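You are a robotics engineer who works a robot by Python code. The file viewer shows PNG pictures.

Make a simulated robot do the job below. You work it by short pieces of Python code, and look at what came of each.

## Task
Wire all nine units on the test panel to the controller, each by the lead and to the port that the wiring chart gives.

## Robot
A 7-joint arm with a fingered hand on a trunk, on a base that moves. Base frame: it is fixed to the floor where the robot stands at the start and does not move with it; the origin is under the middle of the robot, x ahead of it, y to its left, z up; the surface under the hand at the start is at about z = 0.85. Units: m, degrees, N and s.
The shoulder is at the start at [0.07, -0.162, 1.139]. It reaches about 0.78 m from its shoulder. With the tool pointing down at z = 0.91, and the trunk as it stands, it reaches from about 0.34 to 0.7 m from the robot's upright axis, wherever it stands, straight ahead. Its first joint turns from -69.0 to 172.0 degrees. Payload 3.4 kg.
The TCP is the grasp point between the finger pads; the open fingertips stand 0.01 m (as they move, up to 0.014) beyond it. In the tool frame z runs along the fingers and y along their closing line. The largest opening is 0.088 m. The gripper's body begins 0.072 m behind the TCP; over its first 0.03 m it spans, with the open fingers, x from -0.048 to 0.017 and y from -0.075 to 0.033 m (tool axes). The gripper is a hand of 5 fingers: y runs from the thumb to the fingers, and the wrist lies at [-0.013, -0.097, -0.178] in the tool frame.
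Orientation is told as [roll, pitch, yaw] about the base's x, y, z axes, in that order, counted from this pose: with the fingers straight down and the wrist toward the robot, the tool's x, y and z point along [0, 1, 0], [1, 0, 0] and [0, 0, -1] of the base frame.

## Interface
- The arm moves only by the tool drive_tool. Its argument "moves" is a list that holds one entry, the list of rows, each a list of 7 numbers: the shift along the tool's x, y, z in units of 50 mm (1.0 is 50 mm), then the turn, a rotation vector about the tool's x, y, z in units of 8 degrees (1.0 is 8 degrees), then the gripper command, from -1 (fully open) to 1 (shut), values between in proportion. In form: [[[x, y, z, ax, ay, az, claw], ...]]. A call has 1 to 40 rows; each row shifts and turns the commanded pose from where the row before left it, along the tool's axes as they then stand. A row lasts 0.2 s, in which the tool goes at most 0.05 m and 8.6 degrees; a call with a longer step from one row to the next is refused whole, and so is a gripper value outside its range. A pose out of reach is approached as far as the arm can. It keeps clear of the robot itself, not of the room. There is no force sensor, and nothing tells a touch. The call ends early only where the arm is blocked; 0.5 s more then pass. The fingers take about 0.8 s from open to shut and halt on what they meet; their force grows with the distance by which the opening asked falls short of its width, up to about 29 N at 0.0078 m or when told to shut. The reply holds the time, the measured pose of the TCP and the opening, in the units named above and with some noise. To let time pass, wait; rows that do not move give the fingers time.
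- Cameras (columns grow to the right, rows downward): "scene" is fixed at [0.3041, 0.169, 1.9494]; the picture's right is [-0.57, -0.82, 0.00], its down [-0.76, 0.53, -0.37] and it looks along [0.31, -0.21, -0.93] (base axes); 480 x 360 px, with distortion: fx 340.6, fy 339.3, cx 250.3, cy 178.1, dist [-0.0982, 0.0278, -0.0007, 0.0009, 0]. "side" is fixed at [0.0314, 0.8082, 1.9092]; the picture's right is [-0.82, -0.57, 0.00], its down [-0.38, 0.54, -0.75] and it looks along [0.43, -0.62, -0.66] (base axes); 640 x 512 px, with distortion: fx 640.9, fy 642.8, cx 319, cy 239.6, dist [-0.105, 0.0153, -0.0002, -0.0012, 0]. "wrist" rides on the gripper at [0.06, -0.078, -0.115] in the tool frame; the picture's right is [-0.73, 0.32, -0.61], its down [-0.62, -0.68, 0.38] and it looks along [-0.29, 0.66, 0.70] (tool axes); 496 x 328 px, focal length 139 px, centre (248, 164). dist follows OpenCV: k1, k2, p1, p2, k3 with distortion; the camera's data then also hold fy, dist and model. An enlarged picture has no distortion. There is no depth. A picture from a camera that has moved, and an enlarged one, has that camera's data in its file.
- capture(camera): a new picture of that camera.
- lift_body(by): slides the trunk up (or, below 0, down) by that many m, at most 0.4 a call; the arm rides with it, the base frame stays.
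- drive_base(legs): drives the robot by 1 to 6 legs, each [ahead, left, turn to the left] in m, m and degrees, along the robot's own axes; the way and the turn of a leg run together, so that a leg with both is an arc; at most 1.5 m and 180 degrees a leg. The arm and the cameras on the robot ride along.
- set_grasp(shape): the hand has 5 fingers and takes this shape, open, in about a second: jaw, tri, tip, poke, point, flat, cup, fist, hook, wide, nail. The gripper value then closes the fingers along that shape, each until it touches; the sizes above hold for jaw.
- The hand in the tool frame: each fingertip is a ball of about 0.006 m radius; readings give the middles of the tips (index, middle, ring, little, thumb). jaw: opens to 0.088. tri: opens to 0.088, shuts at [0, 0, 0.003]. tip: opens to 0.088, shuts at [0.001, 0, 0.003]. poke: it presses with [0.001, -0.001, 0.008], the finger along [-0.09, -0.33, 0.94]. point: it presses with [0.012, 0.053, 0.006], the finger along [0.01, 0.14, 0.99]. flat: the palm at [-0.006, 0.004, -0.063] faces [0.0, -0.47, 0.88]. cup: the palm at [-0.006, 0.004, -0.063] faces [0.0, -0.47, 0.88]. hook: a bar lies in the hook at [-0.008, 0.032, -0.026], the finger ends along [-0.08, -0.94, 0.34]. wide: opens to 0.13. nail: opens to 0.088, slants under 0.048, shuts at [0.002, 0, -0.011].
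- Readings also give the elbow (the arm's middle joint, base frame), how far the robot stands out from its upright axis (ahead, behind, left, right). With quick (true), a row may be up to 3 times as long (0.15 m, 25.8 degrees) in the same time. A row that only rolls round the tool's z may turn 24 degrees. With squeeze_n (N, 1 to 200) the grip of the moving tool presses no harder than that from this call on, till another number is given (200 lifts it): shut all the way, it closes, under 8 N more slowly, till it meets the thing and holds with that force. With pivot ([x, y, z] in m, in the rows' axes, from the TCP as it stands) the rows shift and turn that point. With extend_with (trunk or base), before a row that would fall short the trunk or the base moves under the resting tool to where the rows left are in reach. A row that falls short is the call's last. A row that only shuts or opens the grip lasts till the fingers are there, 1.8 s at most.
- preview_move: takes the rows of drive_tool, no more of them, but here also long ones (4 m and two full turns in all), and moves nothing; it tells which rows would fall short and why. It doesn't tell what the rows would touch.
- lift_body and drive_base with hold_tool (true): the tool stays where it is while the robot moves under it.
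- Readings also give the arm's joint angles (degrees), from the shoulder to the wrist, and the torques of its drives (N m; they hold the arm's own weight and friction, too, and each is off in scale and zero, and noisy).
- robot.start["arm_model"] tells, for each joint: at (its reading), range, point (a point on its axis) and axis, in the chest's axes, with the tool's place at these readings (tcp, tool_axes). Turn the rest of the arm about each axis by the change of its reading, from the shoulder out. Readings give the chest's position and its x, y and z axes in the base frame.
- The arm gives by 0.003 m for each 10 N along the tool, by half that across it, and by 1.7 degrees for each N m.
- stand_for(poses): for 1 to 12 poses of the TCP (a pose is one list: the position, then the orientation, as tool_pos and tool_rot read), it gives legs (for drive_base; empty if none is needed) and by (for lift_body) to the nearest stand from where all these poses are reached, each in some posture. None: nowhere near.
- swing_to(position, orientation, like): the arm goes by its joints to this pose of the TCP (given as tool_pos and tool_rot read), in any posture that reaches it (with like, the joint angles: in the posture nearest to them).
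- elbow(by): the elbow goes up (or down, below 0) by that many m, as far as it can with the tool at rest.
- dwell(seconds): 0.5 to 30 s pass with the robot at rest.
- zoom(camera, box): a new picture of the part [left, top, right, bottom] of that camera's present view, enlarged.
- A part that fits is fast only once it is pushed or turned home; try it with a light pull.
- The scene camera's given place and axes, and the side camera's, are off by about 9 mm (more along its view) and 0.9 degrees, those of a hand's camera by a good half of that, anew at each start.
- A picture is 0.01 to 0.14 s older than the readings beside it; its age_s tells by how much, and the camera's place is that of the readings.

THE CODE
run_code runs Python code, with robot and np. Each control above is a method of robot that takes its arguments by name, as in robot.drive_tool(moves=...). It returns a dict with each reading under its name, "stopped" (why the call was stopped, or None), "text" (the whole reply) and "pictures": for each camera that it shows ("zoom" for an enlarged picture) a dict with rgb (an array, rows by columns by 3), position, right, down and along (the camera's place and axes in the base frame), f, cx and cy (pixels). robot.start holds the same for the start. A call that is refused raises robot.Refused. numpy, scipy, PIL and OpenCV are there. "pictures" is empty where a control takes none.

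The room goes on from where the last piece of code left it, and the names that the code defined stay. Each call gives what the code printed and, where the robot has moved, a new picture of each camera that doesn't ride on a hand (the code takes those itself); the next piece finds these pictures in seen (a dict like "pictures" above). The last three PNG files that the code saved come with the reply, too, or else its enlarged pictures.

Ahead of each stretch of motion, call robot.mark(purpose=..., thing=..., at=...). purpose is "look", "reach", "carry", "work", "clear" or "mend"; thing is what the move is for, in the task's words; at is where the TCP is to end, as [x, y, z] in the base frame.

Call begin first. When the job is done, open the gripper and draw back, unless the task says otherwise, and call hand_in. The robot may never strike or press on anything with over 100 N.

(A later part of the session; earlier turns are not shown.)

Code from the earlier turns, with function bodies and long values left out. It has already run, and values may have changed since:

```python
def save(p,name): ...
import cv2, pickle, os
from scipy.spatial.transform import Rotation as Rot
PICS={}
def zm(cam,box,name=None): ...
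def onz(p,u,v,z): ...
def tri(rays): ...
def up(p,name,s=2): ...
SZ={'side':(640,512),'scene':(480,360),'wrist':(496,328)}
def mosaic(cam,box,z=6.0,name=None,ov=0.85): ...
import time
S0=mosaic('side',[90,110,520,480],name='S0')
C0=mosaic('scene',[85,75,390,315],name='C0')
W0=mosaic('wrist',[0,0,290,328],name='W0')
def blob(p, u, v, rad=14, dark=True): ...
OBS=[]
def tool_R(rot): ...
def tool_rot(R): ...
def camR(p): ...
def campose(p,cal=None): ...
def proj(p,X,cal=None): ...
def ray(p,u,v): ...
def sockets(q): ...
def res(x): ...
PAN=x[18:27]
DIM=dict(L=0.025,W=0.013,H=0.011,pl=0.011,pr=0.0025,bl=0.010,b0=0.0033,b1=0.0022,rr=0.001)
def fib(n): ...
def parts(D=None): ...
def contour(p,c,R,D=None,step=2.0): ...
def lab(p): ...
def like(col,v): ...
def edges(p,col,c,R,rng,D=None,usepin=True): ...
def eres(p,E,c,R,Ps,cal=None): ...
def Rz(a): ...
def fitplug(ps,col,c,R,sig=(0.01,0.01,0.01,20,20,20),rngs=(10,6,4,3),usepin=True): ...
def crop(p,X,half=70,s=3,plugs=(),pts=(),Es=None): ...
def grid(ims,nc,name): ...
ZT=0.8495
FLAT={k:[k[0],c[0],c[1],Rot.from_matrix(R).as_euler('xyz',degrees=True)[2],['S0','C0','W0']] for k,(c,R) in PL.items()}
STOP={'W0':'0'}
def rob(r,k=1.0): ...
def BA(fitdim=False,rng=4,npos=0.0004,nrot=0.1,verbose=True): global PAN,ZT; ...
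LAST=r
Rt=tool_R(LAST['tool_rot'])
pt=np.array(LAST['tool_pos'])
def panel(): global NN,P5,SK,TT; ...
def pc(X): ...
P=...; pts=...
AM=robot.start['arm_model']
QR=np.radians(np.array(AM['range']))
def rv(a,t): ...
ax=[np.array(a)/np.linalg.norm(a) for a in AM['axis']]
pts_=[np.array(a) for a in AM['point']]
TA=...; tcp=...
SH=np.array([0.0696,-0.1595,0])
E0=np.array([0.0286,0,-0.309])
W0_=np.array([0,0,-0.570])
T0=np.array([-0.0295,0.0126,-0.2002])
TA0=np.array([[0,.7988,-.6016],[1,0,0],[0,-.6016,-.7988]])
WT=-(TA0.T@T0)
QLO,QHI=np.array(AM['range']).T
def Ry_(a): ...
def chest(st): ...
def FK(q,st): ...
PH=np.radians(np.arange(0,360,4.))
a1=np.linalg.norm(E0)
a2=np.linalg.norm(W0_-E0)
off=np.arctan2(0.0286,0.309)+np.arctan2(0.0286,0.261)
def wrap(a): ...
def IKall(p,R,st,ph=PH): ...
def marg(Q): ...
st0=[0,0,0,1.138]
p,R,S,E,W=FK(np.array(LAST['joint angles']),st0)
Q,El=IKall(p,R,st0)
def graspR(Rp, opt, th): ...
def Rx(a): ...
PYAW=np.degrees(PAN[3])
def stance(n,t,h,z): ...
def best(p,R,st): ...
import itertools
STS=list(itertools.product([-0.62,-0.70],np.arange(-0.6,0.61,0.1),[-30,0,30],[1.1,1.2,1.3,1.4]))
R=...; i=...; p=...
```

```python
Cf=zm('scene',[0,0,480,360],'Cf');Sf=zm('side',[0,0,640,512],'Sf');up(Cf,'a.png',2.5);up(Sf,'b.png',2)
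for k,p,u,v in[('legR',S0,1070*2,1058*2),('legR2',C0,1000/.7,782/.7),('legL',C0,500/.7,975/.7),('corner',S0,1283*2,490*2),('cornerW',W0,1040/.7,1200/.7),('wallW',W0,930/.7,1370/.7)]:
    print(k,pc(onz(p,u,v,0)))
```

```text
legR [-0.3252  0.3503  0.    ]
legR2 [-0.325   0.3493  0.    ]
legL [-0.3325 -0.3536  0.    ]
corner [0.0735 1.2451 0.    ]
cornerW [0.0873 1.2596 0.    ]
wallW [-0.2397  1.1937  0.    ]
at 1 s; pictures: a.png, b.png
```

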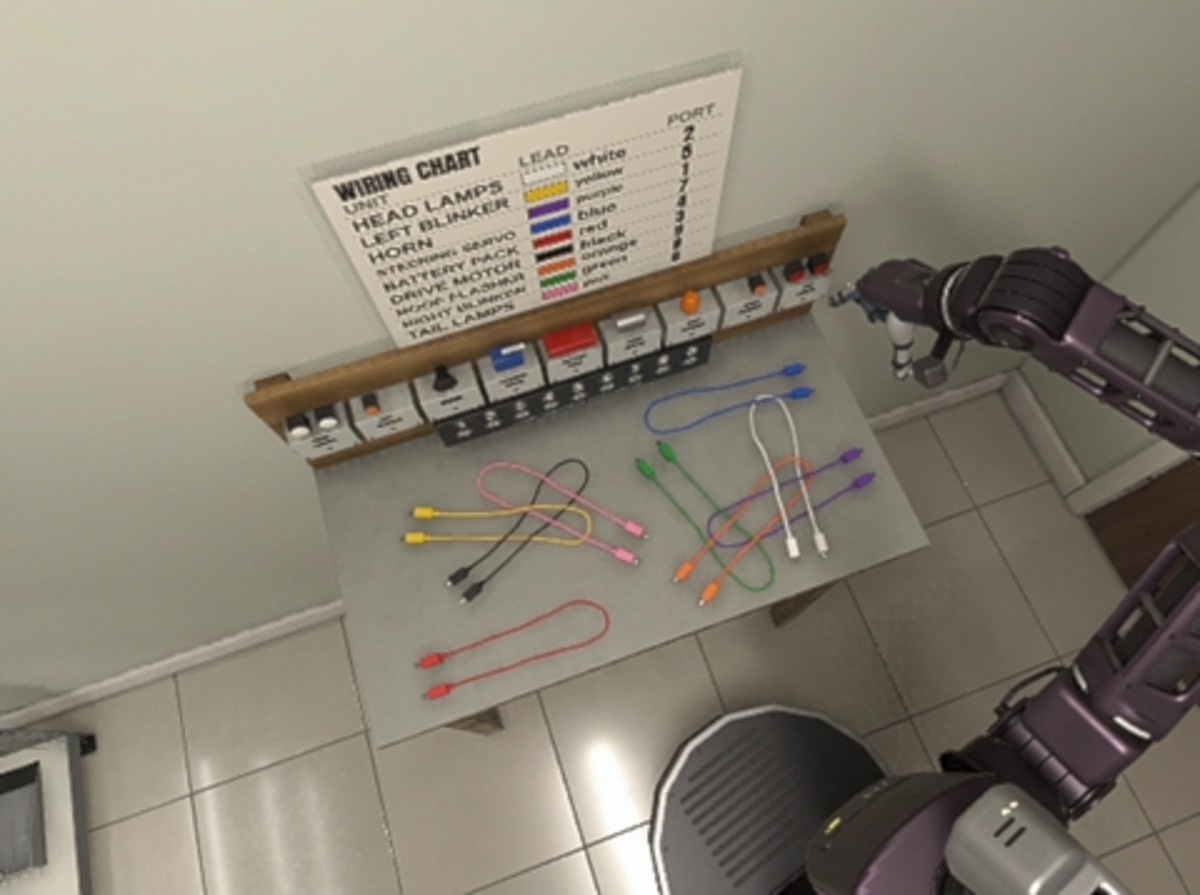

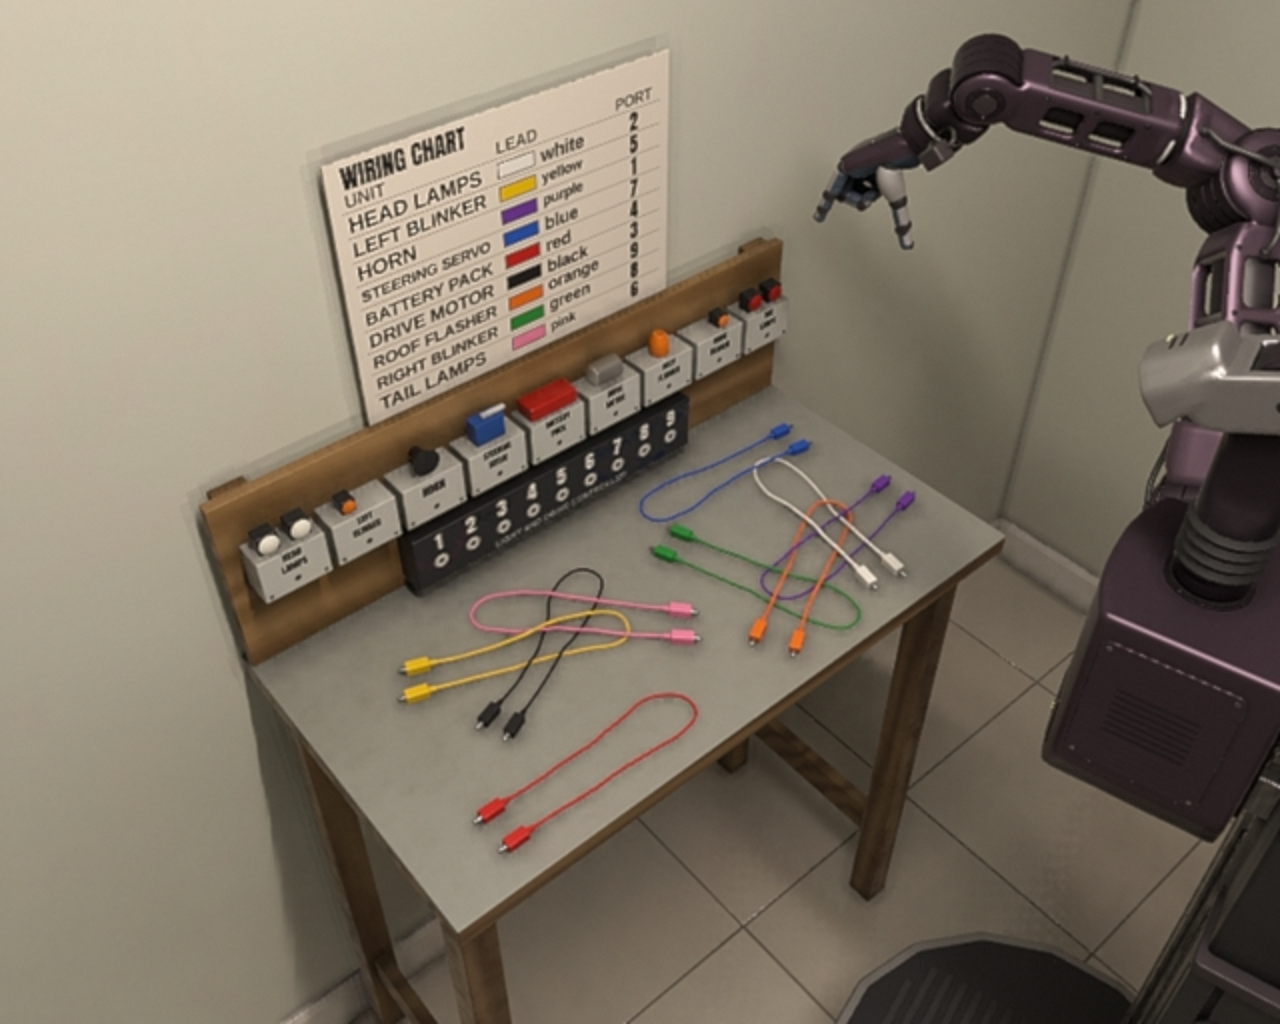

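```python
def handS(w=0.02):
    h=w/2
    return np.array([[.001,h+.006,.003,.006],[.002,h*.8+.011,-.012,.008],[.003,h*.5+.021,-.03,.009],[.005,.028,-.048,.009],[.006,.028,-.065,.011],
     [0,-h-.006,.003,.0062],[0,-h*.8-.015,-.014,.010],[0,-h*.5-.024,-.045,.011],[0,-.024,-.065,.018],
     [-.010,.006,-.022,.008],[-.011,.03,-.024,.008],[-.024,.003,-.028,.008],[-.025,.027,-.029,.008],[-.034,0,-.034,.008],[-.038,.02,-.037,.008],[-.038,.018,-.052,.009],[-.037,.015,-.07,.011],
     [-.013,0,-.08,.03],[-.013,-.035,-.1,.033],[-.013,-.058,-.126,.04],[-.013,-.08,-.155,.046],[-.013,-.097,-.178,.055],[.061,-.087,-.129,.021],[.04,-.075,-.13,.012]])
def boxd(P,lo,hi):
    d=np.maximum(np.array(lo)-P,P-np.array(hi));return np.linalg.norm(np.maximum(d,0),axis=-1)+np.minimum(d.max(-1),0)
def envd(X):
    P=pc(X);d=boxd(P,[-.369,-.406,ZT-.035],[.06,.406,ZT])
    for lo,hi in(([0,-.21,ZT],[.05,.21,ZT+.097]),([0,-.383,ZT+.118],[.05,.383,ZT+.178]),([.002,-.383,ZT+.17],[.05,.383,ZT+.21]),([.04,-.406,ZT],[.08,.406,1.088]),([.048,-.22,1.08],[.1,.22,1.5]),([.08,-2,0],[.2,2,3])):d=np.minimum(d,boxd(P,lo,hi))
    return d
def segd(X,a,b):
    t=np.clip(((X-a)@(b-a))/((b-a)@(b-a)),0,1);return np.linalg.norm(X-a-t[...,None]*(b-a),axis=-1)
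PLUGGED={}
def hclear(p,R,w=0.02,skip=None,tips=True,socks=None):
    H=handS(w);X=p+H[:,:3]@R.T;d=envd(X)-H[:,3]
    if not tips:d[[0,5]]=1
    for k in (PLUGGED if socks is None else socks):
        if k==skip:continue
        d=np.minimum(d,segd(X,SK[k]-NN*.003,SK[k]-NN*.022)-.0075-H[:,3]);d=np.minimum(d,segd(X,SK[k]-NN*.022,SK[k]-NN*.05)-.003-H[:,3])
    return d.min(),d.argmin()
def gripT(opt,th,back=0.001):
    # plug pose in the tool frame for an ideal grasp
    R=graspR(np.eye(3),opt,th);p=np.array([-back,0,0.0008])-R@np.array([0.0005,0,0.003]);return -R.T@p,R.T
def tool_for(c,Rp,G):R=Rp@G[1].T;return c-R@G[0],R
def seat(k,roll,gap=0.0):return SK[k]-NN*(DIM['L']/2+gap),Rz(PYAW)@Rx(roll)
for opt,ths in(('A',(25,30,35,40)),('B',(40,45,50,55))):
    for th in ths:
        G=gripT(opt,th);print(opt,th,'table %.4f %d'%hclear(*tool_for(np.array([.5,0,ZT+.0058]),np.eye(3),G),tips=False),[(ro,)+tuple(np.round(hclear(*tool_for(*seat('P5',ro),G),socks=['P4','P6']),4).tolist()) for ro in(-60,-45,-30,-15,0,15,30,45,60)])
```

```text
A 25 table 0.0118 6 [(-60, -0.0077, 21.0), (-45, -0.0064, 22.0), (-30, -0.0064, 22.0), (-15, -0.0064, 22.0), (0, -0.0044, 22.0), (15, -0.0036, 22.0), (30, -0.0028, 10.0), (45, -0.0104, 2.0), (60, -0.0083, 2.0)]
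A 30 table 0.0111 6 [(-60, -0.0119, 21.0), (-45, -0.0028, 7.0), (-30, -0.001, 6.0), (-15, 0.0024, 6.0), (0, 0.0072, 0.0), (15, 0.0033, 10.0), (30, -0.0022, 10.0), (45, -0.0086, 2.0), (60, -0.0061, 2.0)]
A 35 table 0.0091 13 [(-60, -0.0166, 21.0), (-45, -0.005, 7.0), (-30, -0.0005, 6.0), (-15, 0.0023, 6.0), (0, 0.0072, 0.0), (15, 0.0024, 10.0), (30, -0.0011, 10.0), (45, -0.0066, 2.0), (60, -0.0036, 2.0)]
A 40 table 0.0045 14 [(-60, -0.0219, 21.0), (-45, -0.0075, 7.0), (-30, 0.0001, 6.0), (-15, 0.0023, 6.0), (0, 0.0073, 0.0), (15, 0.0018, 10.0), (30, 0.0003, 10.0), (45, -0.0059, 2.0), (60, -0.0044, 3.0)]
B 40 table 0.0091 1 [(-60, -0.0093, 12.0), (-45, -0.013, 10.0), (-30, -0.0049, 10.0), (-15, 0.0026, 14.0), (0, 0.0045, 13.0), (15, 0.0023, 6.0), (30, -0.0003, 6.0), (45, -0.0069, 7.0), (60, -0.0132, 21.0)]
B 45 table 0.0081 1 [(-60, -0.0095, 12.0), (-45, -0.0113, 10.0), (-30, -0.0051, 10.0), (-15, 0.0055, 10.0), (0, 0.0071, 5.0), (15, 0.0023, 6.0), (30, 0.0003, 6.0), (45, -0.0095, 7.0), (60, -0.019, 22.0)]
B 50 table 0.0071 1 [(-60, -0.0098, 12.0), (-45, -0.009, 10.0), (-30, -0.0048, 10.0), (-15, 0.0051, 10.0), (0, 0.0071, 6.0), (15, 0.0025, 6.0), (30, -0.0005, 7.0), (45, -0.0117, 7.0), (60, -0.025, 22.0)]
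B 55 table 0.0060 1 [(-60, -0.0092, 12.0), (-45, -0.0065, 10.0), (-30, -0.0041, 10.0), (-15, 0.0048, 10.0), (0, 0.0068, 6.0), (15, 0.0027, 6.0), (30, -0.0024, 7.0), (45, -0.0118, 22.0), (60, -0.0312, 22.0)]
at 1 s; pictures: none, as the robot has not moved
```

```python
TH={'A':33,'B':47}
def cfgm(p,R,st):
    o=IKall(p,R,st)
    if o is None:return None,None
    Q,El=o;m=np.minimum(marg(Q),Q[...,3]-12);c,Rc=chest(st);W=p+R@WT;S=c+Rc@SH
    P=np.stack([El,(El+W)/2,El*.25+W*.75,El*.7+S*.3],1)
    ok=(envd(P)>0.075).all(1);L=(P-c)@Rc
    ok&=(boxd(L,[-.15,-.13,-.45],[.13,.13,.05])>0.07).all(1)&(boxd(L,[-.12,-.08,0],[.17,.08,.45])>0.07).all(1)
    if boxd((W-c)@Rc,[-.15,-.13,-.45],[.13,.13,.05])<0.08:ok[:]=False
    return Q,np.where(ok[None],m,-99)
def pathm(poses,st,q0=None,maxdq=22,ret=False,good=None):
    # widest joint-limit margin of a continuous way through the poses
    prev=None;hist=[]
    for p,R in poses:
        Q,m=cfgm(p,R,st)
        if Q is None:return (-99,None) if ret else -99
        Q=Q.reshape(-1,7);m=m.ravel();k=m>0;Q,m=Q[k],m[k]
        if len(Q)==0:return (-99,None) if ret else -99
        if prev is None:
            v=m.copy() if q0 is None else np.where(np.abs(Q-q0).max(1)<maxdq,m,-99);cost=np.zeros(len(Q)) if q0 is None else np.abs(Q-q0).sum(1);bp=None
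        else:
            D=np.abs(Q[:,None]-prev[0][None]);okk=D.max(-1)<maxdq;V=np.minimum(np.where(okk,prev[1][None],-99),m[:,None]);Cc=prev[2][None]+np.sqrt((D**2).sum(-1))
            bp=(np.minimum(V,good or 999)-1e-3*Cc).argmax(1);ii=np.arange(len(Q));v=V[ii,bp];cost=Cc[ii,bp]
        k=v>0
        if not k.any():return (-99,None) if ret else -99
        prev=(Q[k],v[k],cost[k]);hist.append((Q[k],None if bp is None else bp[k]))
    i=(np.minimum(prev[1],good or 999)-1e-3*prev[2]).argmax();b=prev[1][i]
    if not ret:return b
    qs=[]
    for Q,bp in hist[::-1]:
        qs.append(Q[i])
        if bp is not None:i=bp[i]
    return b,np.array(qs[::-1])
def carry_simple(c0,yaw0,k,G,dyaw=None,roll=0,n=None):
    c1,R1=seat(k,roll);dy=wrap(PYAW-yaw0) if dyaw is None else dyaw;n=n or int(max(8,abs(dy)/10));out=[tool_for(c0,Rz(yaw0),G)]
    a=c0+[0,0,.05];b=c1-NN*.04
    for s in np.linspace(0,1,n):out.append(tool_for(a+(b-a)*s,Rz(yaw0+dy*s)@Rx(roll*s),G))
    out.append(tool_for(c1,R1,G));return out
PORT=dict(white=2,yellow=5,purple=1,blue=7,red=4,black=3,orange=9,green=8,pink=6);UNIT={c:i+1 for i,c in enumerate(PORT)}
ts=np.arange(-0.6,0.41,0.1);zs=[1.14,1.24,1.34];hs=[-15,15,45]
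RES={};t0=time.time()
for col in PORT:
    v=FLAT[col,1 if col in('blue','purple') else 0];c0=np.array([v[1],v[2],ZT+.0058])
    for opt in 'AB':
        if (col,opt) in(('blue','A'),('black','B'),('yellow','B')):continue
        G=gripT(opt,TH[opt]);dy=wrap(PYAW-v[3]);dys=[dy]+([dy-360*np.sign(dy)] if abs(dy)>130 else [])
        for d in dys:
            P=carry_simple(c0,v[3],'P%d'%PORT[col],G,d);M=np.array([[[pathm(P,stance(-0.64,t,h,z),maxdq=30) for t in ts] for z in zs] for h in hs]);RES[col,opt,round(d)]=M
print(time.time()-t0)
for ih,h in enumerate(hs):
  for iz,z in enumerate(zs):
    print('h',h,'z',z,'t',ts.round(1))
    for k,M in RES.items():
        if M[ih,iz].max()>5:print('   %-22s'%(k,),' '.join('%3d'%m if m>0 else '  .' for m in M[ih,iz]))
```

```text
24.47978973388672
h -15 z 1.14 t [-0.6 -0.5 -0.4 -0.3 -0.2 -0.1 -0.   0.1  0.2  0.3  0.4]
   ('yellow', 'A', -69)     .  26  17  11   8   6   .   .   .   .   .
   ('purple', 'B', 80)      .   .  25  36  24  15   .   .   .   .   .
   ('blue', 'B', 99)        .   .   .   .  26  14   7   5   3   .   .
   ('red', 'A', -90)        .  10   3   4   1   1   .   .   .   .   .
   ('red', 'B', -90)        .   .   9  17  20   6   .   .   .   .   .
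   ('black', 'A', -109)    24  17  11   9   7   .   .   .   .   .   .
   ('orange', 'A', -116)    .   .   .  22  14   7   9   3   .   .   .
   ('green', 'A', -20)      .   .  19  20  13   9   7   .   .   .   .
   ('green', 'B', -20)      .   .   .   .  26  41  48  36  22   3   .
h -15 z 1.24 t [-0.6 -0.5 -0.4 -0.3 -0.2 -0.1 -0.   0.1  0.2  0.3  0.4]
   ('yellow', 'A', -69)     .   .  17   7   8   2   .   .   .   .   .
   ('purple', 'B', 80)      .   .   .  42  31  16   .   .   .   .   .
   ('blue', 'B', 99)        .   .   .   .  23  21  10   6   3   .   .
   ('red', 'A', -90)        .  20  12   3   .   .   .   .   .   .   .
   ('red', 'B', -90)        .   .   .  17  16   0   .   .   .   .   .
   ('black', 'A', -109)     .  19   8   1   1   .   .   .   .   .   .
   ('orange', 'A', -116)    .   .   .  17  15   5   .   .   .   .   .
   ('green', 'A', -20)      .   .   .  22  10  10   7   .   .   .   .
   ('green', 'B', -20)      .   .   .   .   .  37  43  32  17   .   .
h -15 z 1.34 t [-0.6 -0.5 -0.4 -0.3 -0.2 -0.1 -0.   0.1  0.2  0.3  0.4]
   ('purple', 'B', 80)      .   .   .   9  15   .   .   .   .   .   .
   ('blue', 'B', 99)        .   .   .   .   .   .  10   .   .   .   .
   ('green', 'B', -20)      .   .   .   .   .   .  14  16   .   .   .
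h 15 z 1.14 t [-0.6 -0.5 -0.4 -0.3 -0.2 -0.1 -0.   0.1  0.2  0.3  0.4]
   ('yellow', 'A', -69)    26  17  10   1   .   .   1   .   .   .   .
   ('purple', 'B', 80)      .   .  23  24  11   1   .   .   .   .   .
   ('blue', 'B', 99)        .   .   .  16  17   7   2   .   .   .   .
   ('red', 'A', -90)       18   0   .   .   .   0   0   .   .   .   .
   ('red', 'B', -90)        .   .   6  24  29  29  27   2   .   .   .
   ('black', 'A', -109)    23  12  10   .   .   1   .   .   .   .   .
   ('orange', 'A', -116)    .   .   5  17  16   5   .   .   0   .   .
   ('orange', 'B', -116)    .   .   .   .   .   0   2   9  12   7   .
   ('green', 'A', -20)      .   .  26  24  15   4   .   0   1   .   .
   ('green', 'B', -20)      .   .   .   6  29  41  31  27  31  41  30
h 15 z 1.24 t [-0.6 -0.5 -0.4 -0.3 -0.2 -0.1 -0.   0.1  0.2  0.3  0.4]
   ('yellow', 'A', -69)     .  28  13   0   .   2   2   .   .   .   .
   ('purple', 'B', 80)      .   .   .  35  23  14   8   .   .   .   .
   ('blue', 'B', 99)        .   .   .  13  29  21   6   .   .   .   .
   ('red', 'A', -90)       19  12   2   .   .   .   2   .   .   .   .
   ('red', 'B', -90)        .   .  18  28  33  35  23   .   .   .   .
   ('black', 'A', -109)    26  14   4   .   .   .   0   .   .   .   .
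   ('orange', 'A', -116)    .   .   0  12  11   .   .   .   .   .   .
   ('orange', 'B', -116)    .   .   .   .   .   .   7  12  12   3   .
   ('green', 'A', -20)      .   .  34  24  14   3   .   0   1   .   .
   ('green', 'B', -20)      .   .   .   .  28  49  41  38  42  45  25
h 15 z 1.34 t [-0.6 -0.5 -0.4 -0.3 -0.2 -0.1 -0.   0.1  0.2  0.3  0.4]
   ('yellow', 'A', -69)     .  13  29  17   1   3   .   .   .   .   .
   ('purple', 'B', 80)      .   .   .  17  41  33  27   .   .   .   .
   ('blue', 'B', 99)        .   .   .   .  15  35  20   4   0   0   .
   ('red', 'A', -90)        .  30  22   9   .   .   .   .   .   .   .
   ('red', 'B', -90)        .   .   .  27  30  29   .   .   .   .   .
   ('black', 'A', -109)     .  33  18   3   .   .   .   .   .   .   .
   ('orange', 'A', -116)    .   .   .  25  28  13   .   .   .   .   .
   ('orange', 'B', -116)    .   .   .   .   .   2   8   9   2   .   .
   ('green', 'A', -20)      .   .   .  31  21   6   2   2   .   .   .
   ('green', 'B', -20)      .   .   .   .   .  40  55  50  53  35   .
h 45 z 1.14 t [-0.6 -0.5 -0.4 -0.3 -0.2 -0.1 -0.   0.1  0.2  0.3  0.4]
   ('white', 'B', -170)     .   .   .   .   .   .   1   6   .   .   .
   ('white', 'B', 190)      .   .   .   7   .   .   .   .   .   .   .
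   ('yellow', 'A', -69)     4  21  17  10   9   3   .   .   .   .   .
   ('purple', 'A', 80)      .   .   .   .   8   0   .   .   .   .   .
   ('purple', 'B', 80)      .   .   .  18  11   .   .   .   .   .   .
   ('blue', 'B', 99)        .   .   .  14  14  22  13   8   6   .   .
   ('red', 'A', -90)        9   7   .   .   .   .   .   .   .   .   .
   ('red', 'B', -90)        .   .  11  17  17  16  17  23  24   .   .
   ('black', 'A', -109)    18  22  16   4   .   1   .   .   .   .   .
   ('orange', 'A', -116)    .   .   .  11  18   8   .   .   .   .   .
   ('orange', 'B', -116)    .   .   .   .   .   .  12  14  17  16  11
   ('green', 'A', -20)      .   .  34  29  16   5   2   4   .   .   .
   ('green', 'B', -20)      .   .   .   .  18  25  26  17  15  22  32
   ('pink', 'B', 140)       .   .   .   7   3   0   .   .   .   .   .
h 45 z 1.24 t [-0.6 -0.5 -0.4 -0.3 -0.2 -0.1 -0.   0.1  0.2  0.3  0.4]
   ('white', 'B', 190)      .   .   .   5   .   .   .   .   .   .   .
   ('yellow', 'A', -69)     .  26  21   5  10   1   .   .   .   .   .
   ('purple', 'A', 80)      .   .   .   .   6   3   0   .   .   .   .
   ('purple', 'B', 80)      .   .   .  26  21   5   2   0   .   .   .
   ('blue', 'B', 99)        .   .   .   .  20  29  16   1   0   .   .
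   ('red', 'A', -90)        7   9   .   .   .   .   .   .   .   .   .
   ('red', 'B', -90)        .   .  11  28  28  28  28  29   .   .   .
   ('black', 'A', -109)    12  19  21  13   .   .   .   .   .   .   .
   ('orange', 'A', -116)    .   .   .   7   9  18   0   .   .   .   .
   ('orange', 'B', -116)    .   .   .   .   .   3   8   9  21  23  15
   ('green', 'A', -20)      .   .  28  24  20  17  11   2   .   .   .
   ('green', 'B', -20)      .   .   .   .  10  24  36  28  27  32  37
   ('pink', 'B', 140)       .   .   .   5   .   .   .   .   .   .   .
h 45 z 1.34 t [-0.6 -0.5 -0.4 -0.3 -0.2 -0.1 -0.   0.1  0.2  0.3  0.4]
   ('white', 'B', -170)     .   .   .   .   .   .   4   6   5   .   .
   ('yellow', 'A', -69)     .   8  32  24  10   3   3   3   .   .   .
   ('purple', 'A', 80)      .   .   .   .   .   6   5   .   .   .   .
   ('purple', 'B', 80)      .   .   .   .  25  13   9  15   2   .   .
   ('blue', 'B', 99)        .   .   .   .   .  34  31  15   1   1   0
   ('red', 'A', -90)        .   5   6  16   .   .   .   3   .   .   .
   ('red', 'B', -90)        .   .   .  25  41  43  41   .   .   .   .
   ('black', 'A', -109)     .  19  23  11   .   .   .   .   .   .   .
   ('orange', 'A', -116)    .   .   .   0  11  17   7   .   .   .   .
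   ('orange', 'B', -116)    .   .   .   .   .   0  17  21  21  17   .
   ('green', 'A', -20)      .   .   .  34  27  19  11   3   0   3   .
   ('green', 'B', -20)      .   .   .   .   .  23  41  46  44  50  48
at 1 s; pictures: none, as the robot has not moved
```

```python
for k,a,b in[('headled',(1190,342),(975,805)),('torsoled',(1118,578),(832,828))]:
    x,e=tri([ray(Sf,a[0]/2,a[1]/2),ray(Cf,b[0]/2.5,b[1]/2.5)]);print(k,x,np.array(e))
def task(col,i,opt,k,d=None,roll=0):
    v=FLAT[col,i];c0=np.array([v[1],v[2],ZT+.0058]);return carry_simple(c0,v[3],k,gripT(opt,TH[opt]),d,roll)
TK=dict(green=task('green',0,'B','P8'),blue=task('blue',1,'B','P7'),red=task('red',1,'B','P4'),purple=task('purple',0,'B','P1'),orange=task('orange',1,'A','P9'))
out=[]
for s in itertools.product([-0.66,-0.61],[-0.2,-0.15,-0.1,-0.05],[5,15,30],[1.25,1.3,1.35]):
    ms=[pathm(P,stance(*s),maxdq=30) for P in TK.values()];out.append((min(ms[:4]),s,np.round(ms)))
out.sort(key=lambda a:-a[0])
for o in out[:10]:print(o)
st=stance(*out[0][1])
for k,P in TK.items():
    m,qs=pathm(P,st,maxdq=30,ret=True,good=20);print(k,m)
    if qs is not None:print(qs[[0,1,3,5,7,-2,-1]].round())
```

```text
headled [ 0.1344 -0.0032  1.3996] [0.015 0.015]
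torsoled [0.1307 0.0488 1.2092] [0.0248 0.0248]
(np.float64(35.23610407055703), (-0.66, -0.05, 30, 1.35), array([44., 35., 39., 37., 14.]))
(np.float64(34.52452694286906), (-0.61, -0.1, 15, 1.35), array([43., 35., 37., 35., 12.]))
(np.float64(33.68461248943606), (-0.66, -0.1, 30, 1.35), array([34., 39., 41., 37., 20.]))
(np.float64(32.66248627973496), (-0.61, -0.15, 15, 1.35), array([33., 40., 41., 38., 19.]))
(np.float64(32.36137516898282), (-0.61, -0.15, 5, 1.35), array([32., 36., 34., 40., 17.]))
(np.float64(32.26823671397037), (-0.66, -0.1, 15, 1.3), array([42., 33., 36., 32.,  9.]))
(np.float64(31.53800954617617), (-0.66, -0.15, 15, 1.3), array([32., 37., 37., 36., 18.]))
(np.float64(30.880252401214136), (-0.61, -0.1, 30, 1.35), array([40., 37., 42., 31., 15.]))
(np.float64(30.197915008556734), (-0.61, -0.15, 5, 1.3), array([39., 33., 37., 30.,  8.]))
(np.float64(29.559363384229968), (-0.61, -0.05, 30, 1.35), array([50., 31., 44., 30.,  9.]))
green 20.237813939327253
[[ -7.  34.  18.  63. -81.  61.  25.]
 [-13.  38.  20.  76. -81.  59.  36.]
 [-12.  38.  19.  75. -82.  55.  39.]
 [-11.  39.  19.  74. -83.  50.  43.]
 [-10.  39.  17.  72. -84.  45.  46.]
 [ -9.  39.  17.  72. -85.  42.  49.]
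 [  3.  39.  15.  59. -86.  47.  44.]]
blue 20.10657548293966
[[  50.   60. -120.   59.   24.  -54.   89.]
 [  57.   69. -118.   74.   22.  -61.   84.]
 [  55.   72. -118.   86.   -1.  -58.   85.]
 [  58.   73. -124.   90.  -24.  -50.   87.]
 [  58.   73. -123.   86.  -52.  -37.   95.]
 [  61.   68. -126.   77.  -96.  -31.  124.]
 [  61.   63. -126.   65. -107.  -31.  140.]]
red 20.72414596320894
[[  33.   18.  -61.   61.  -77.   60.   23.]
 [  36.   24.  -64.   75.  -78.   59.   34.]
 [  19.   31.  -40.   86.  -90.   55.   45.]
 [   6.   32.  -21.   90.  -98.   49.   54.]
 [   1.   28.   -5.   89. -110.   44.   65.]
 [   3.   23.    6.   84. -125.   39.   80.]
 [  11.   25.    3.   72. -119.   38.   74.]]
purple 31.109578454919543
[[-18.   8.  49.  87. -12. -29. -23.]
 [-23.  10.  49.  99.  -7. -40. -23.]
 [-23.   8.  31. 107.  -5. -38. -32.]
 [-14.  12.  15. 105.   2. -37. -46.]
 [  3.  14.  -1.  90.  19. -36. -66.]
 [ 15.  16. -11.  77.  32. -33. -77.]
 [ 23.  18. -14.  65.  41. -29. -83.]]
orange 13.964550104307108
[[-37.  21.  27.  97.  85. -56. -38.]
 [-42.  22.  32. 108.  83. -59. -29.]
 [-39.  16.  35. 109.  72. -51. -11.]
 [-34.  13.  35. 110.  51. -43.  17.]
 [-25.   9.  35. 109.  21. -44.  47.]
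 [  9.   9.  30.  82. -37. -67. 107.]
 [ 16.  13.  29.  71. -38. -64. 109.]]
at 1 s; pictures: none, as the robot has not moved
```

```python
LOG=[]
def upd(r,show=True):
    global LAST
    LAST=r;LOG.append({k:v for k,v in r.items() if k not in('pictures','text')})
    if show:print('t',r['t'],'stop',r['stopped'],'pos',r['tool_pos'],'rot',r['tool_rot'],'w',r['width'],'q',r['joint angles'],'base',r['robot x, y, heading'],'chest z',r['chest position'][2])
    return r
def cur():return np.array(LAST['tool_pos']),tool_R(LAST['tool_rot'])
def curst():
    c=LAST['chest position'];a=LAST['chest axes'][0];return [c[0],c[1],np.degrees(np.arctan2(a[1],a[0])),c[2]]
def leg_to(st):
    c=curst();dh=wrap(st[2]-c[2]);d=Rz(-c[2])@np.array([st[0]-c[0],st[1]-c[1],0])
    if abs(dh)>0.5:
        a=np.radians(dh);V=np.array([[np.sin(a),np.cos(a)-1],[1-np.cos(a),np.sin(a)]])/a;d[:2]=np.linalg.solve(V,d[:2])
    return [float(d[0]),float(d[1]),float(dh)]
ST=stance(-0.64,-0.12,15.35,1.33);print(ST,leg_to(ST))
G=gripT('B',47);v=FLAT['green',0];c0=np.array([v[1],v[2],ZT+.0058]);pg,Rg=tool_for(c0,Rz(v[3]),G)
ph=pg+np.array([0,0,0.07])-0.02*Rz(v[3])[:,0]
P=[(ph,Rg)]+task('green',0,'B','P8')
Q,m=cfgm(ph,Rg,ST)
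for b in range(4):
    for j in range(0,90,3):
        if m[b,j]>15:print(b,j,Q[b,j].round(),round(m[b,j]),round(pathm(P,ST,q0=Q[b,j],maxdq=22)))
```

```text
[np.float64(0.16258222530332345), np.float64(0.2237732085644643), np.float64(-0.003647685661999134), 1.33] [0.16328222530332345, 0.2257732085644643, -0.0036476856620026865]
0 69 [  -6.   59.  -11.   80.  124.  -49. -150.] 22 15
0 72 [  -7.   52.   -0.   80.  113.  -56. -145.] 25 15
0 75 [  -7.   45.    9.   80.  103.  -64. -142.] 17 15
1 57 [  60.   75. -113.   80.   14.   37.  -16.] 34 38
1 60 [ 32.  75. -76.  80.  -5.  36.  -2.] 45 38
1 63 [ 10.  72. -45.  80. -25.  38.  12.] 43 38
1 66 [ -1.  66. -25.  80. -42.  43.  22.] 38 37
1 69 [ -6.  59. -11.  80. -56.  49.  30.] 32 35
1 72 [ -7.  52.  -0.  80. -67.  56.  35.] 25 33
1 75 [ -7.  45.   9.  80. -77.  64.  38.] 17 31
at 1 s; pictures: none, as the robot has not moved
```

```python
def swingclear(q0,q1,st,n=25):
    o=[]
    for s in np.linspace(0,1,n):
        p,R,S,E,W=FK(np.array(q0)*(1-s)+np.array(q1)*s,st);o.append((hclear(p,R,0.05)[0],(envd(np.array([E,(E+W)/2]))-0.06).min(),*pc(p)))
    return np.array(o)
q1=Q[1,60];o=swingclear(LAST['joint angles'],q1,ST);print(o[::2])
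```

```text
[[ 0.1125  0.2959 -0.1051 -0.0097  1.4557]
 [ 0.0709  0.2904 -0.0594  0.0697  1.452 ]
 [ 0.0409  0.2868 -0.0291  0.15    1.4403]
 [ 0.0241  0.2861 -0.0118  0.2233  1.4186]
 [ 0.0473  0.2908 -0.0033  0.2831  1.3864]
 [ 0.0456  0.2976  0.      0.3252  1.344 ]
 [ 0.0457  0.3038  0.0008  0.3466  1.2925]
 [ 0.0488  0.3078 -0.0005  0.3463  1.2337]
 [ 0.057   0.309  -0.0056  0.3248  1.1698]
 [ 0.038   0.3074 -0.0177  0.2843  1.1041]
 [ 0.0263  0.2887 -0.0408  0.2294  1.04  ]
 [ 0.0689  0.2713 -0.0783  0.167   0.9812]
 [ 0.0702  0.2414 -0.1312  0.1062  0.9308]]
at 1 s; pictures: none, as the robot has not moved
```

```python
robot.mark(purpose='reach',thing='plug of the green lead',at=[float(a) for a in pg])
upd(robot.lift_body(by=0.192))
q1b=IKall(ph+[0,0,0.02],Rg,ST)[0][1,60]
p1,R1,*_=FK(q1b,curst());print(swingclear(LAST['joint angles'],q1b,curst())[:,0].min(),pc(p1))
upd(robot.swing_to(position=p1.tolist(),orientation=tool_rot(R1).tolist(),like=q1b.tolist()))
print(q1b)
```

```text
t 3.6 stop None pos [0.4874, -0.2525, 1.4549] rot [0.1, 0.1, 0.0] w 0.0881 q [-15.9, 137.6, 38.7, 87.9, 119.4, -69.4, 27.8] base [-0.0019, -0.0024, 0.2] chest z 1.3304
0.09063431739114203 [-0.2279  0.3672  0.9512]
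t 8.0 stop None pos [0.4306, -0.356, 0.9517] rot [-47.0, -0.1, 94.8] w 0.0881 q [32.6, 78.4, -74.7, 84.9, -8.0, 34.6, 2.1] base [-0.0019, -0.0024, 0.2] chest z 1.3303
[ 35.6227  78.4041 -78.4655  84.1995  -6.1543  35.0138   0.6461]
at 8 s; pictures: scene, side
```

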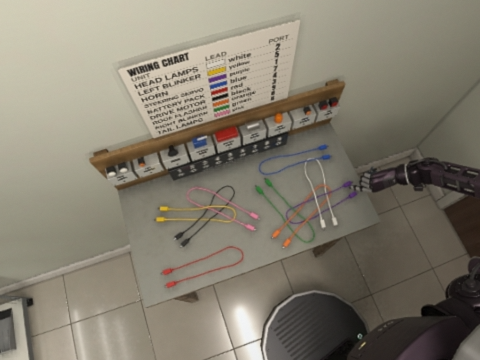

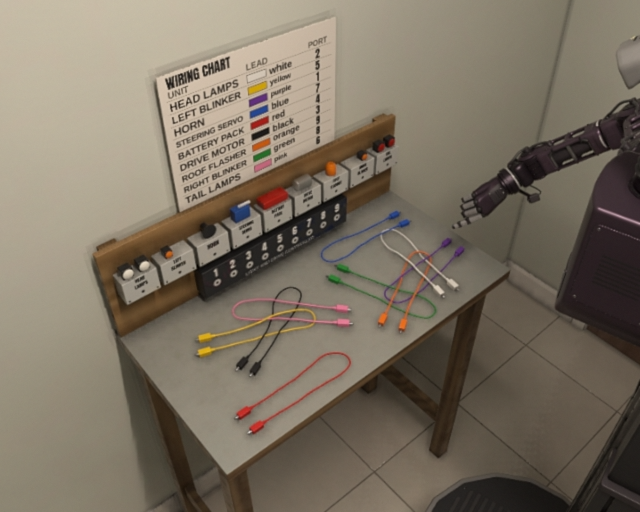

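```python
def basecam(cam):
    if cam=='wrist':
        p=robot.capture(camera='wrist')['pictures']['wrist'];p['cam']='wrist';return p
    p=dict(robot.start['pictures'][cam]);p['cam']=cam;return p
def pix(p,X):
    R,o=campose(p);Y=(np.asarray(X)-o)@R;x,y=Y[...,0]/Y[...,2],Y[...,1]/Y[...,2]
    if 'dist' in p:
        k1,k2,p1,p2,_=p['dist'];r2=x*x+y*y;s=1+k1*r2+k2*r2*r2;x,y=x*s+2*p1*x*y+p2*(r2+2*x*x),y*s+p1*(r2+2*y*y)+2*p2*x*y
    return np.stack([p['cx']+p['f']*x,p['cy']+p.get('fy',p['f'])*y],-1),Y[...,2]
def look(cam,X,name=None,z=6.0,bp=None):
    bp=bp or basecam(cam);(u,v),_=pix(bp,X);W,H=SZ[cam];w,h=W/z,H/z
    x=np.clip(u-w/2,0,W-w);y=np.clip(v-h/2,0,H-h);p=zm(cam,[x,y,x+w,y+h],name);p['tool']=cur();return p
def addsock(name,keys=None,rad=14,tol=12):
    p=PICS[name];n=0;H,W=p['rgb'].shape[:2]
    for k in keys or SK:
        R,o=campose(p)
        if (SK[k]-o)@R[:,2]<0.03:continue
        u=proj(p,SK[k]);r=int(max(rad,1.8*np.linalg.norm(proj(p,SK[k]+[0,0,.003])-u)+5,1.8*np.linalg.norm(proj(p,SK[k]+.003*TT)-u)+5))
        if not(r+tol<u[0]<W-r-tol and r+tol<u[1]<H-r-tol):continue
        try:b=blob(p,*u,rad=r)
        except Exception:b=None
        if b is not None and np.linalg.norm(b-u)<tol:OBS.append((name,k,b));n+=1;print(name,k,(b-u).round(1),end='; ')
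    print()
W1=mosaic('wrist',[0,0,330,260],name='W1');STOP['W1']='1';W1['tool']=cur();addsock('W1')
im=W1['rgb'].copy()
for k,v in FLAT.items():
    X=np.array([v[1],v[2],ZT+.0058]);u,d=pix(W1,X)
    if d>0.02 and abs(u).max()<3000:cv2.circle(im,tuple(u.astype(int)),6,(0,255,255),2)
up(im,'a.png',0.7)
p,R=cur();dot=p+R@np.array([0.066,-0.078,-0.12])
a=look('side',(p+dot)/2,'hs1');b=look('scene',(p+dot)/2,'hc1',z=5)
tips=[p+R@np.array(t) for t in(LAST['fingertips'][0],LAST['fingertips'][4])]
grid([crop(q,X,50,4,pts=[X]) for q in(a,b) for X in tips+[dot]],3,'b.png')
```

```text
W1 P1 [0.5 4.8]; W1 P3 [0.5 5.2]; W1 P4 [0.4 5.4]; W1 P5 [0.3 5.6]; W1 P6 [0.2 5.9]; W1 P7 [0.2 6.2]; W1 P8 [0.1 6.4]; W1 U8 [-1.2  8. ]; W1 P9 [-0.1  6.7];
at 8 s; pictures: a.png, b.png
```

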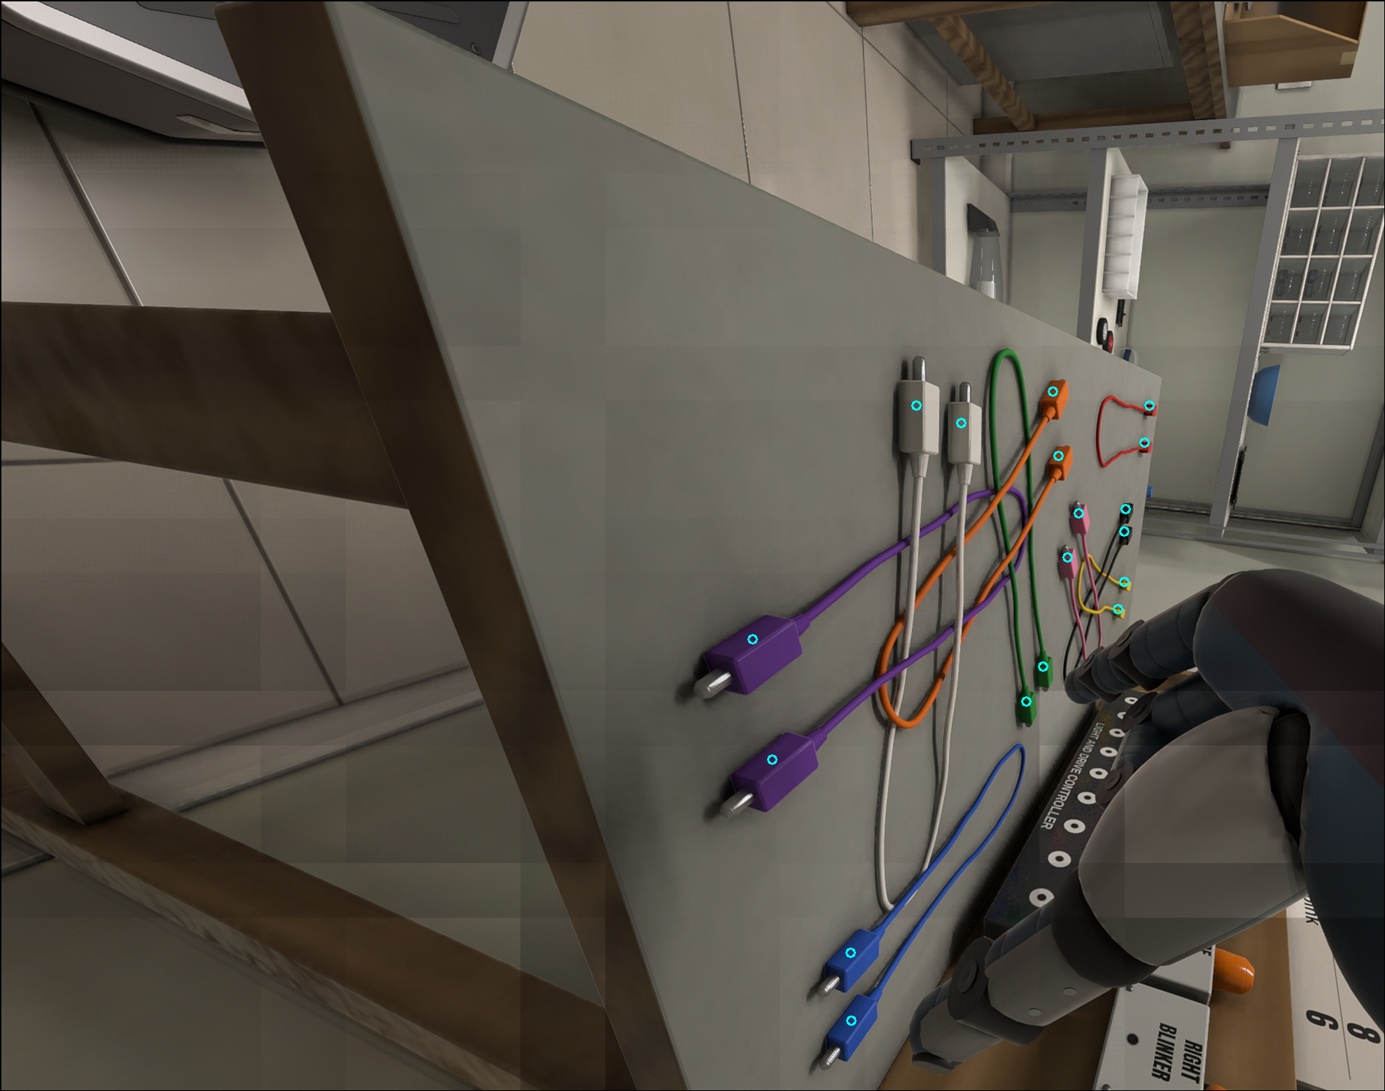

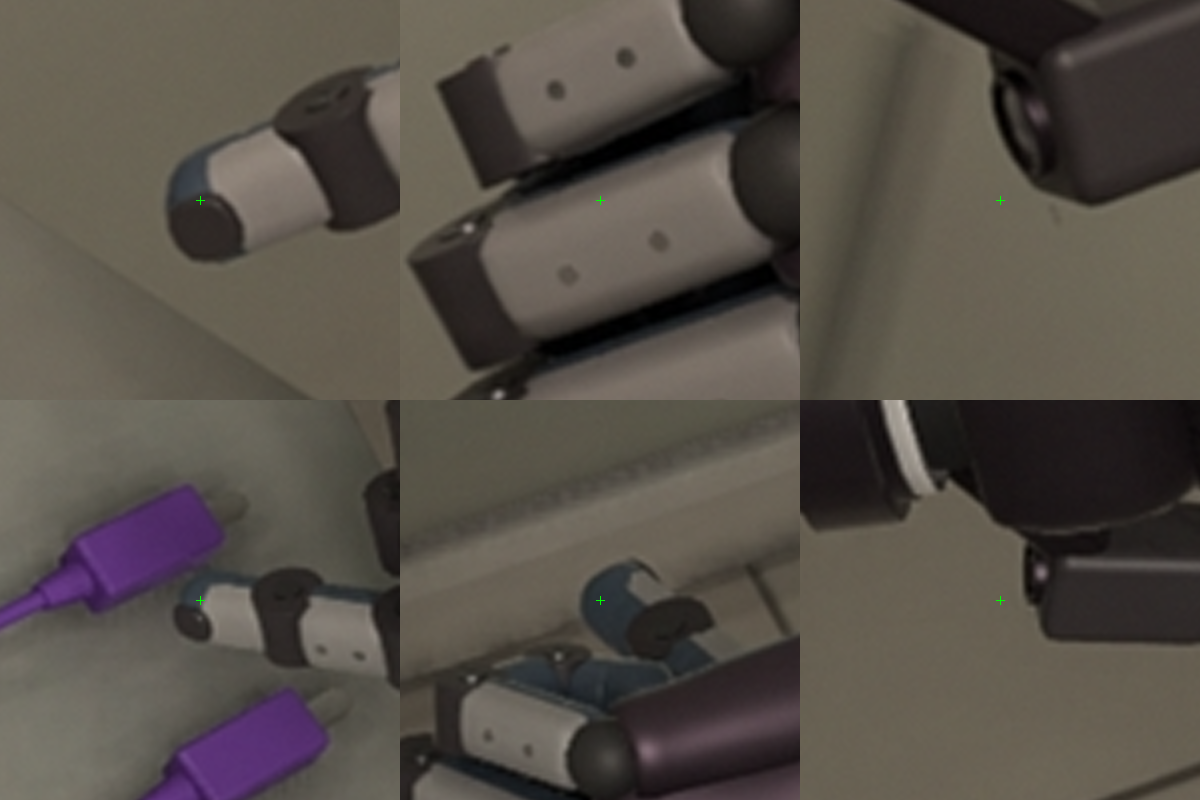

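```python
OBS[:]=[o for o in OBS if not(o[0]=='W1' and o[1]=='U8')]
def flatpose(k):v=FLAT[k];return np.array([v[1],v[2],ZT+DIM['H']/2]),Rz(v[3])
BA(False,4,npos=.0005,nrot=.1);panel()
for k in[(c,i) for c in('purple','white','blue','green','orange') for i in(0,1)]:FLAT[k][4].append('W1')
BA(False,14,npos=.0005,nrot=.1,verbose=False);BA(False,6,npos=.0005,nrot=.1,verbose=False);BA(False,3,npos=.0005,nrot=.1);panel()
grid([crop(W1,flatpose(k)[0],100,1.5,[flatpose(k)]) for k in FLAT if 'W1' in FLAT[k][4]],5,'a.png')
def ballov(q,X,r,half=40,s=5):
    im=crop(q,X,half,s);R,o=campose(q);d=X-o;D=np.linalg.norm(d);d/=D;e1=np.cross(d,[0,0,1.]);e1/=np.linalg.norm(e1);e2=np.cross(d,e1)
    for a in np.arange(0,6.28,.2):
        u=(proj(q,X+r*(np.cos(a)*e1+np.sin(a)*e2))-proj(q,X))*s+half*s;cv2.circle(im,(int(u[0]),int(u[1])),1,(0,255,0),-1)
    return im
t0_=[pt+Rt@np.array(t) for t in([0.0011,0.0495,0.0025],[-0.0009,-0.0496,0.0011])]
grid([ballov(a,tips[0],.006),ballov(b,tips[0],.006),ballov(b,tips[1],.006),ballov(W1,tips[0],.006,100,2),ballov(W1,tips[1],.006,100,2)]+[ballov(PICS[n],X,.006) for n in('h1','h2') for X in t0_],5,'b.png')
```

```text
cost 159.66559184059795 3053 sock rms px 0.09073678903492863
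side [ 0.2422 -0.1513  0.2152] [-0.0013  0.0005  0.0096]
scene [0.3623 0.1736 0.2852] [-0.0007  0.0036 -0.0052]
wrist [ 0.4989 -0.1413 -0.0154] [ 0.0017 -0.0008  0.0018]
PAN [ 0.749  -0.0614  0.9038 -0.2671  0.0439  0.0859  0.0829 -0.0001  0.    ] -15.302106488007539 ZT 0.8521331377231175 sd [0.0011 0.0016 0.002  0.0024] 0.0019786288161028304
0 [ 0.0274 -0.0064  0.0267] [ 0.     -0.      0.0001]
1 [ 0.0271 -0.009  -0.0284] [ 0.0001 -0.     -0.    ]
cost 192.0794656418622 3556 sock rms px 0.09214290027445243
side [ 0.2372 -0.2337  0.1359] [-0.0007  0.0007  0.0072]
scene [0.3553 0.126  0.176 ] [-0.0015  0.0036 -0.0067]
wrist [ 0.4988 -0.1381 -0.1227] [ 0.0017 -0.0022  0.0013]
PAN [ 0.7498 -0.0596  0.9042 -0.2651  0.044   0.0859  0.0829 -0.0001  0.    ] -15.18626956675168 ZT 0.8524320391510513 sd [0.001  0.0012 0.0019 0.002 ] 0.00192322681760486
0 [ 0.0922 -0.0503  0.0509] [-0.     -0.0001  0.0002]
1 [-0.0377  0.0352 -0.0643] [ 0.0001 -0.     -0.0002]
at 8 s; pictures: a.png, b.png
```

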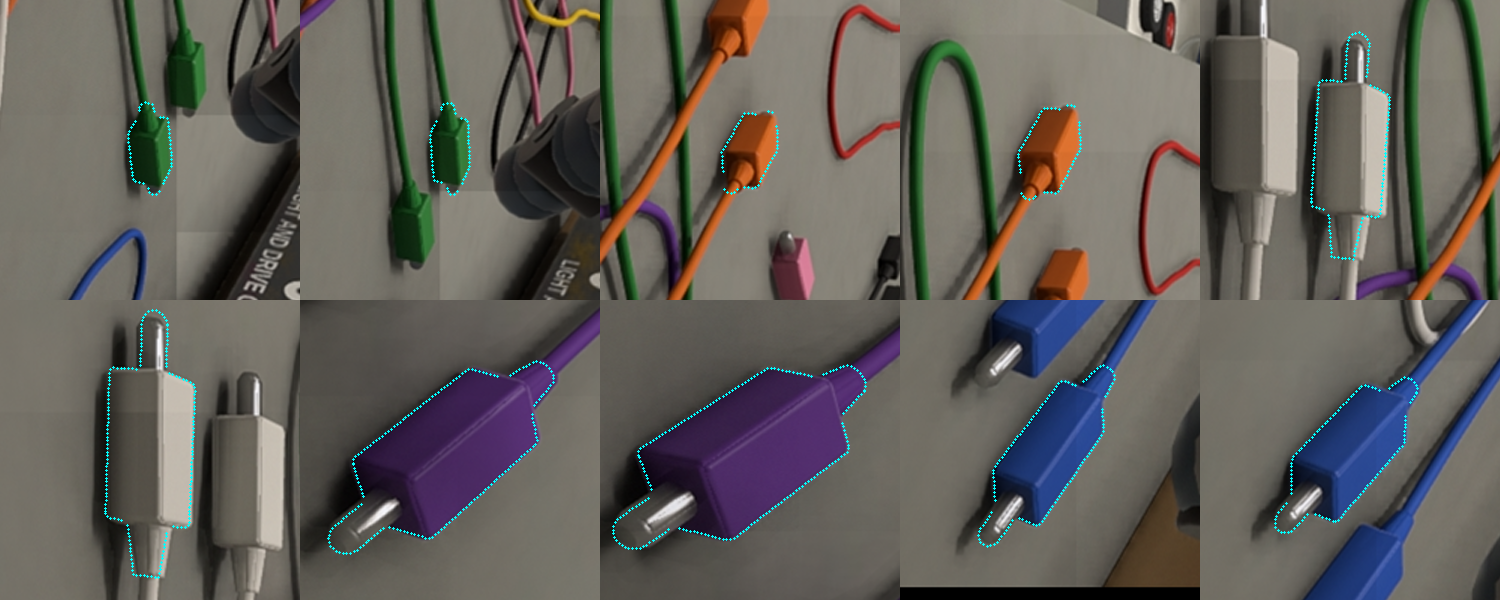

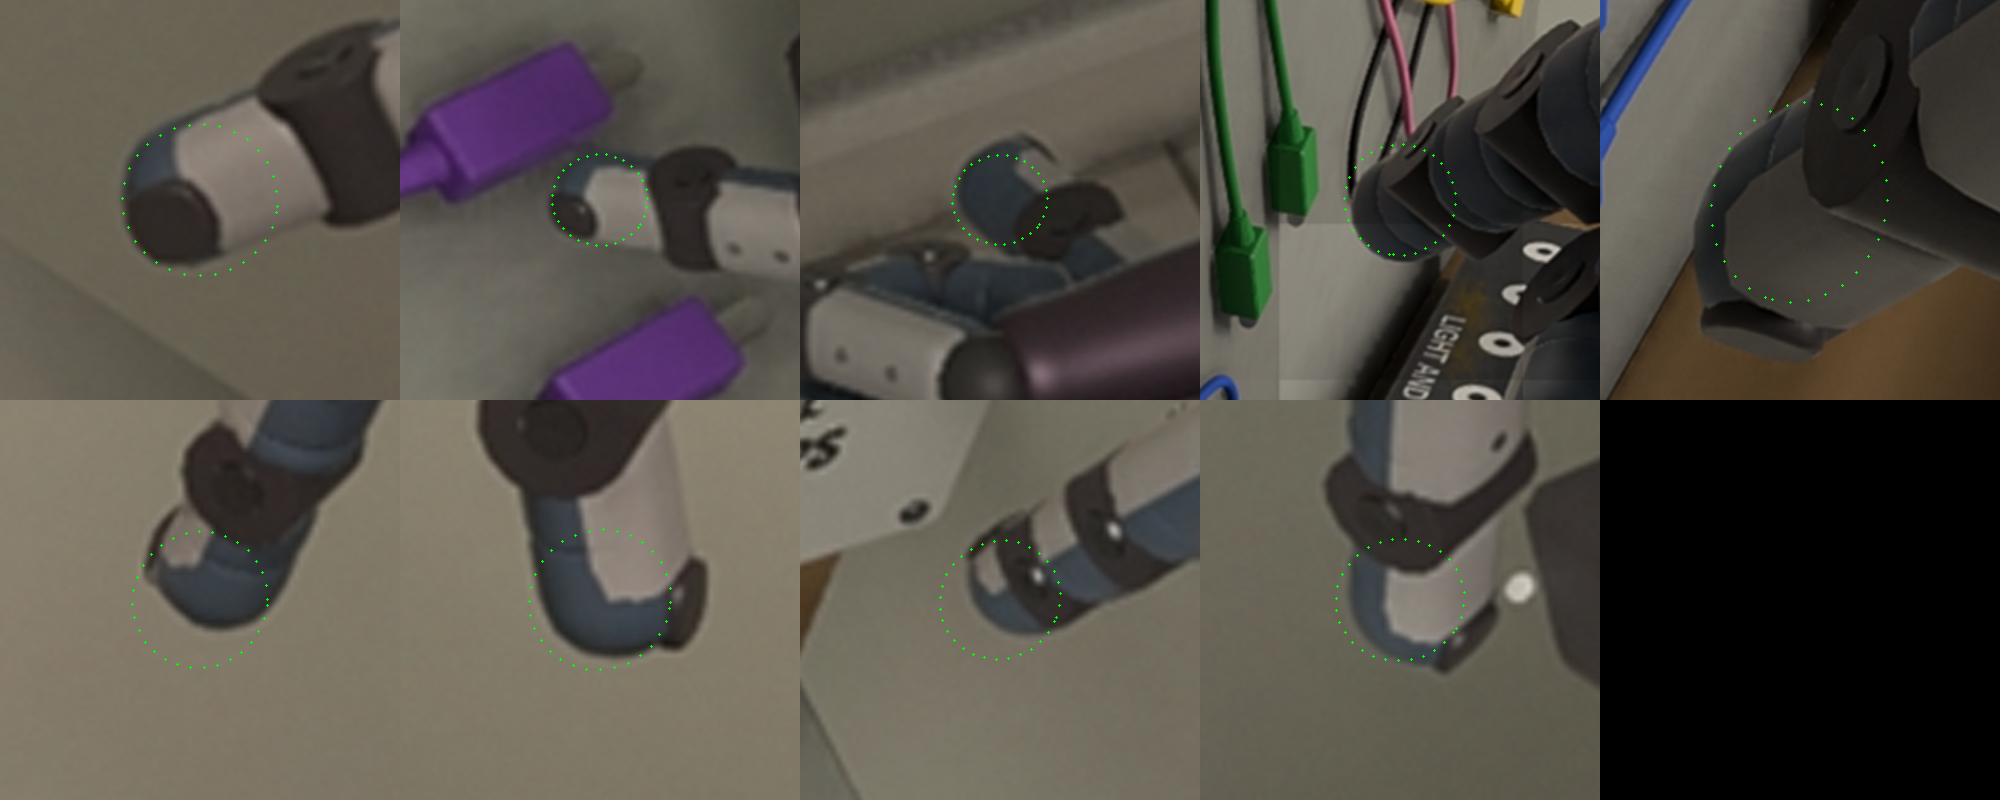

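```python
for i in(0,1):FLAT['white',i][4].remove('W1')
upd(robot.drive_base(legs=[leg_to(ST)]))
W2=mosaic('wrist',[60,20,330,260],name='W2');STOP['W2']='2';W2['tool']=cur();addsock('W2')
im=W2['rgb'].copy()
for k,v in FLAT.items():
    X=np.array([v[1],v[2],ZT+.0058]);u,d=pix(W2,X)
    if d>0.02 and abs(u).max()<3000:cv2.circle(im,tuple(u.astype(int)),6,(0,255,255),2)
up(im,'a.png',0.8)
```

```text
t 10.6 stop None pos [0.5916, -0.12, 0.9515] rot [-47.0, -0.2, 94.9] w 0.0881 q [32.6, 78.5, -74.7, 84.9, -7.9, 34.6, 2.1] base [0.1584, 0.2333, 0.3] chest z 1.3308
W2 P1 [ 2.  -1.3]; W2 P2 [ 2.1 -1.5]; W2 P3 [ 2.1 -1.5]; W2 P4 [ 2.1 -1.6]; W2 P5 [ 2.2 -1.9];
at 11 s; pictures: scene, side, a.png
```

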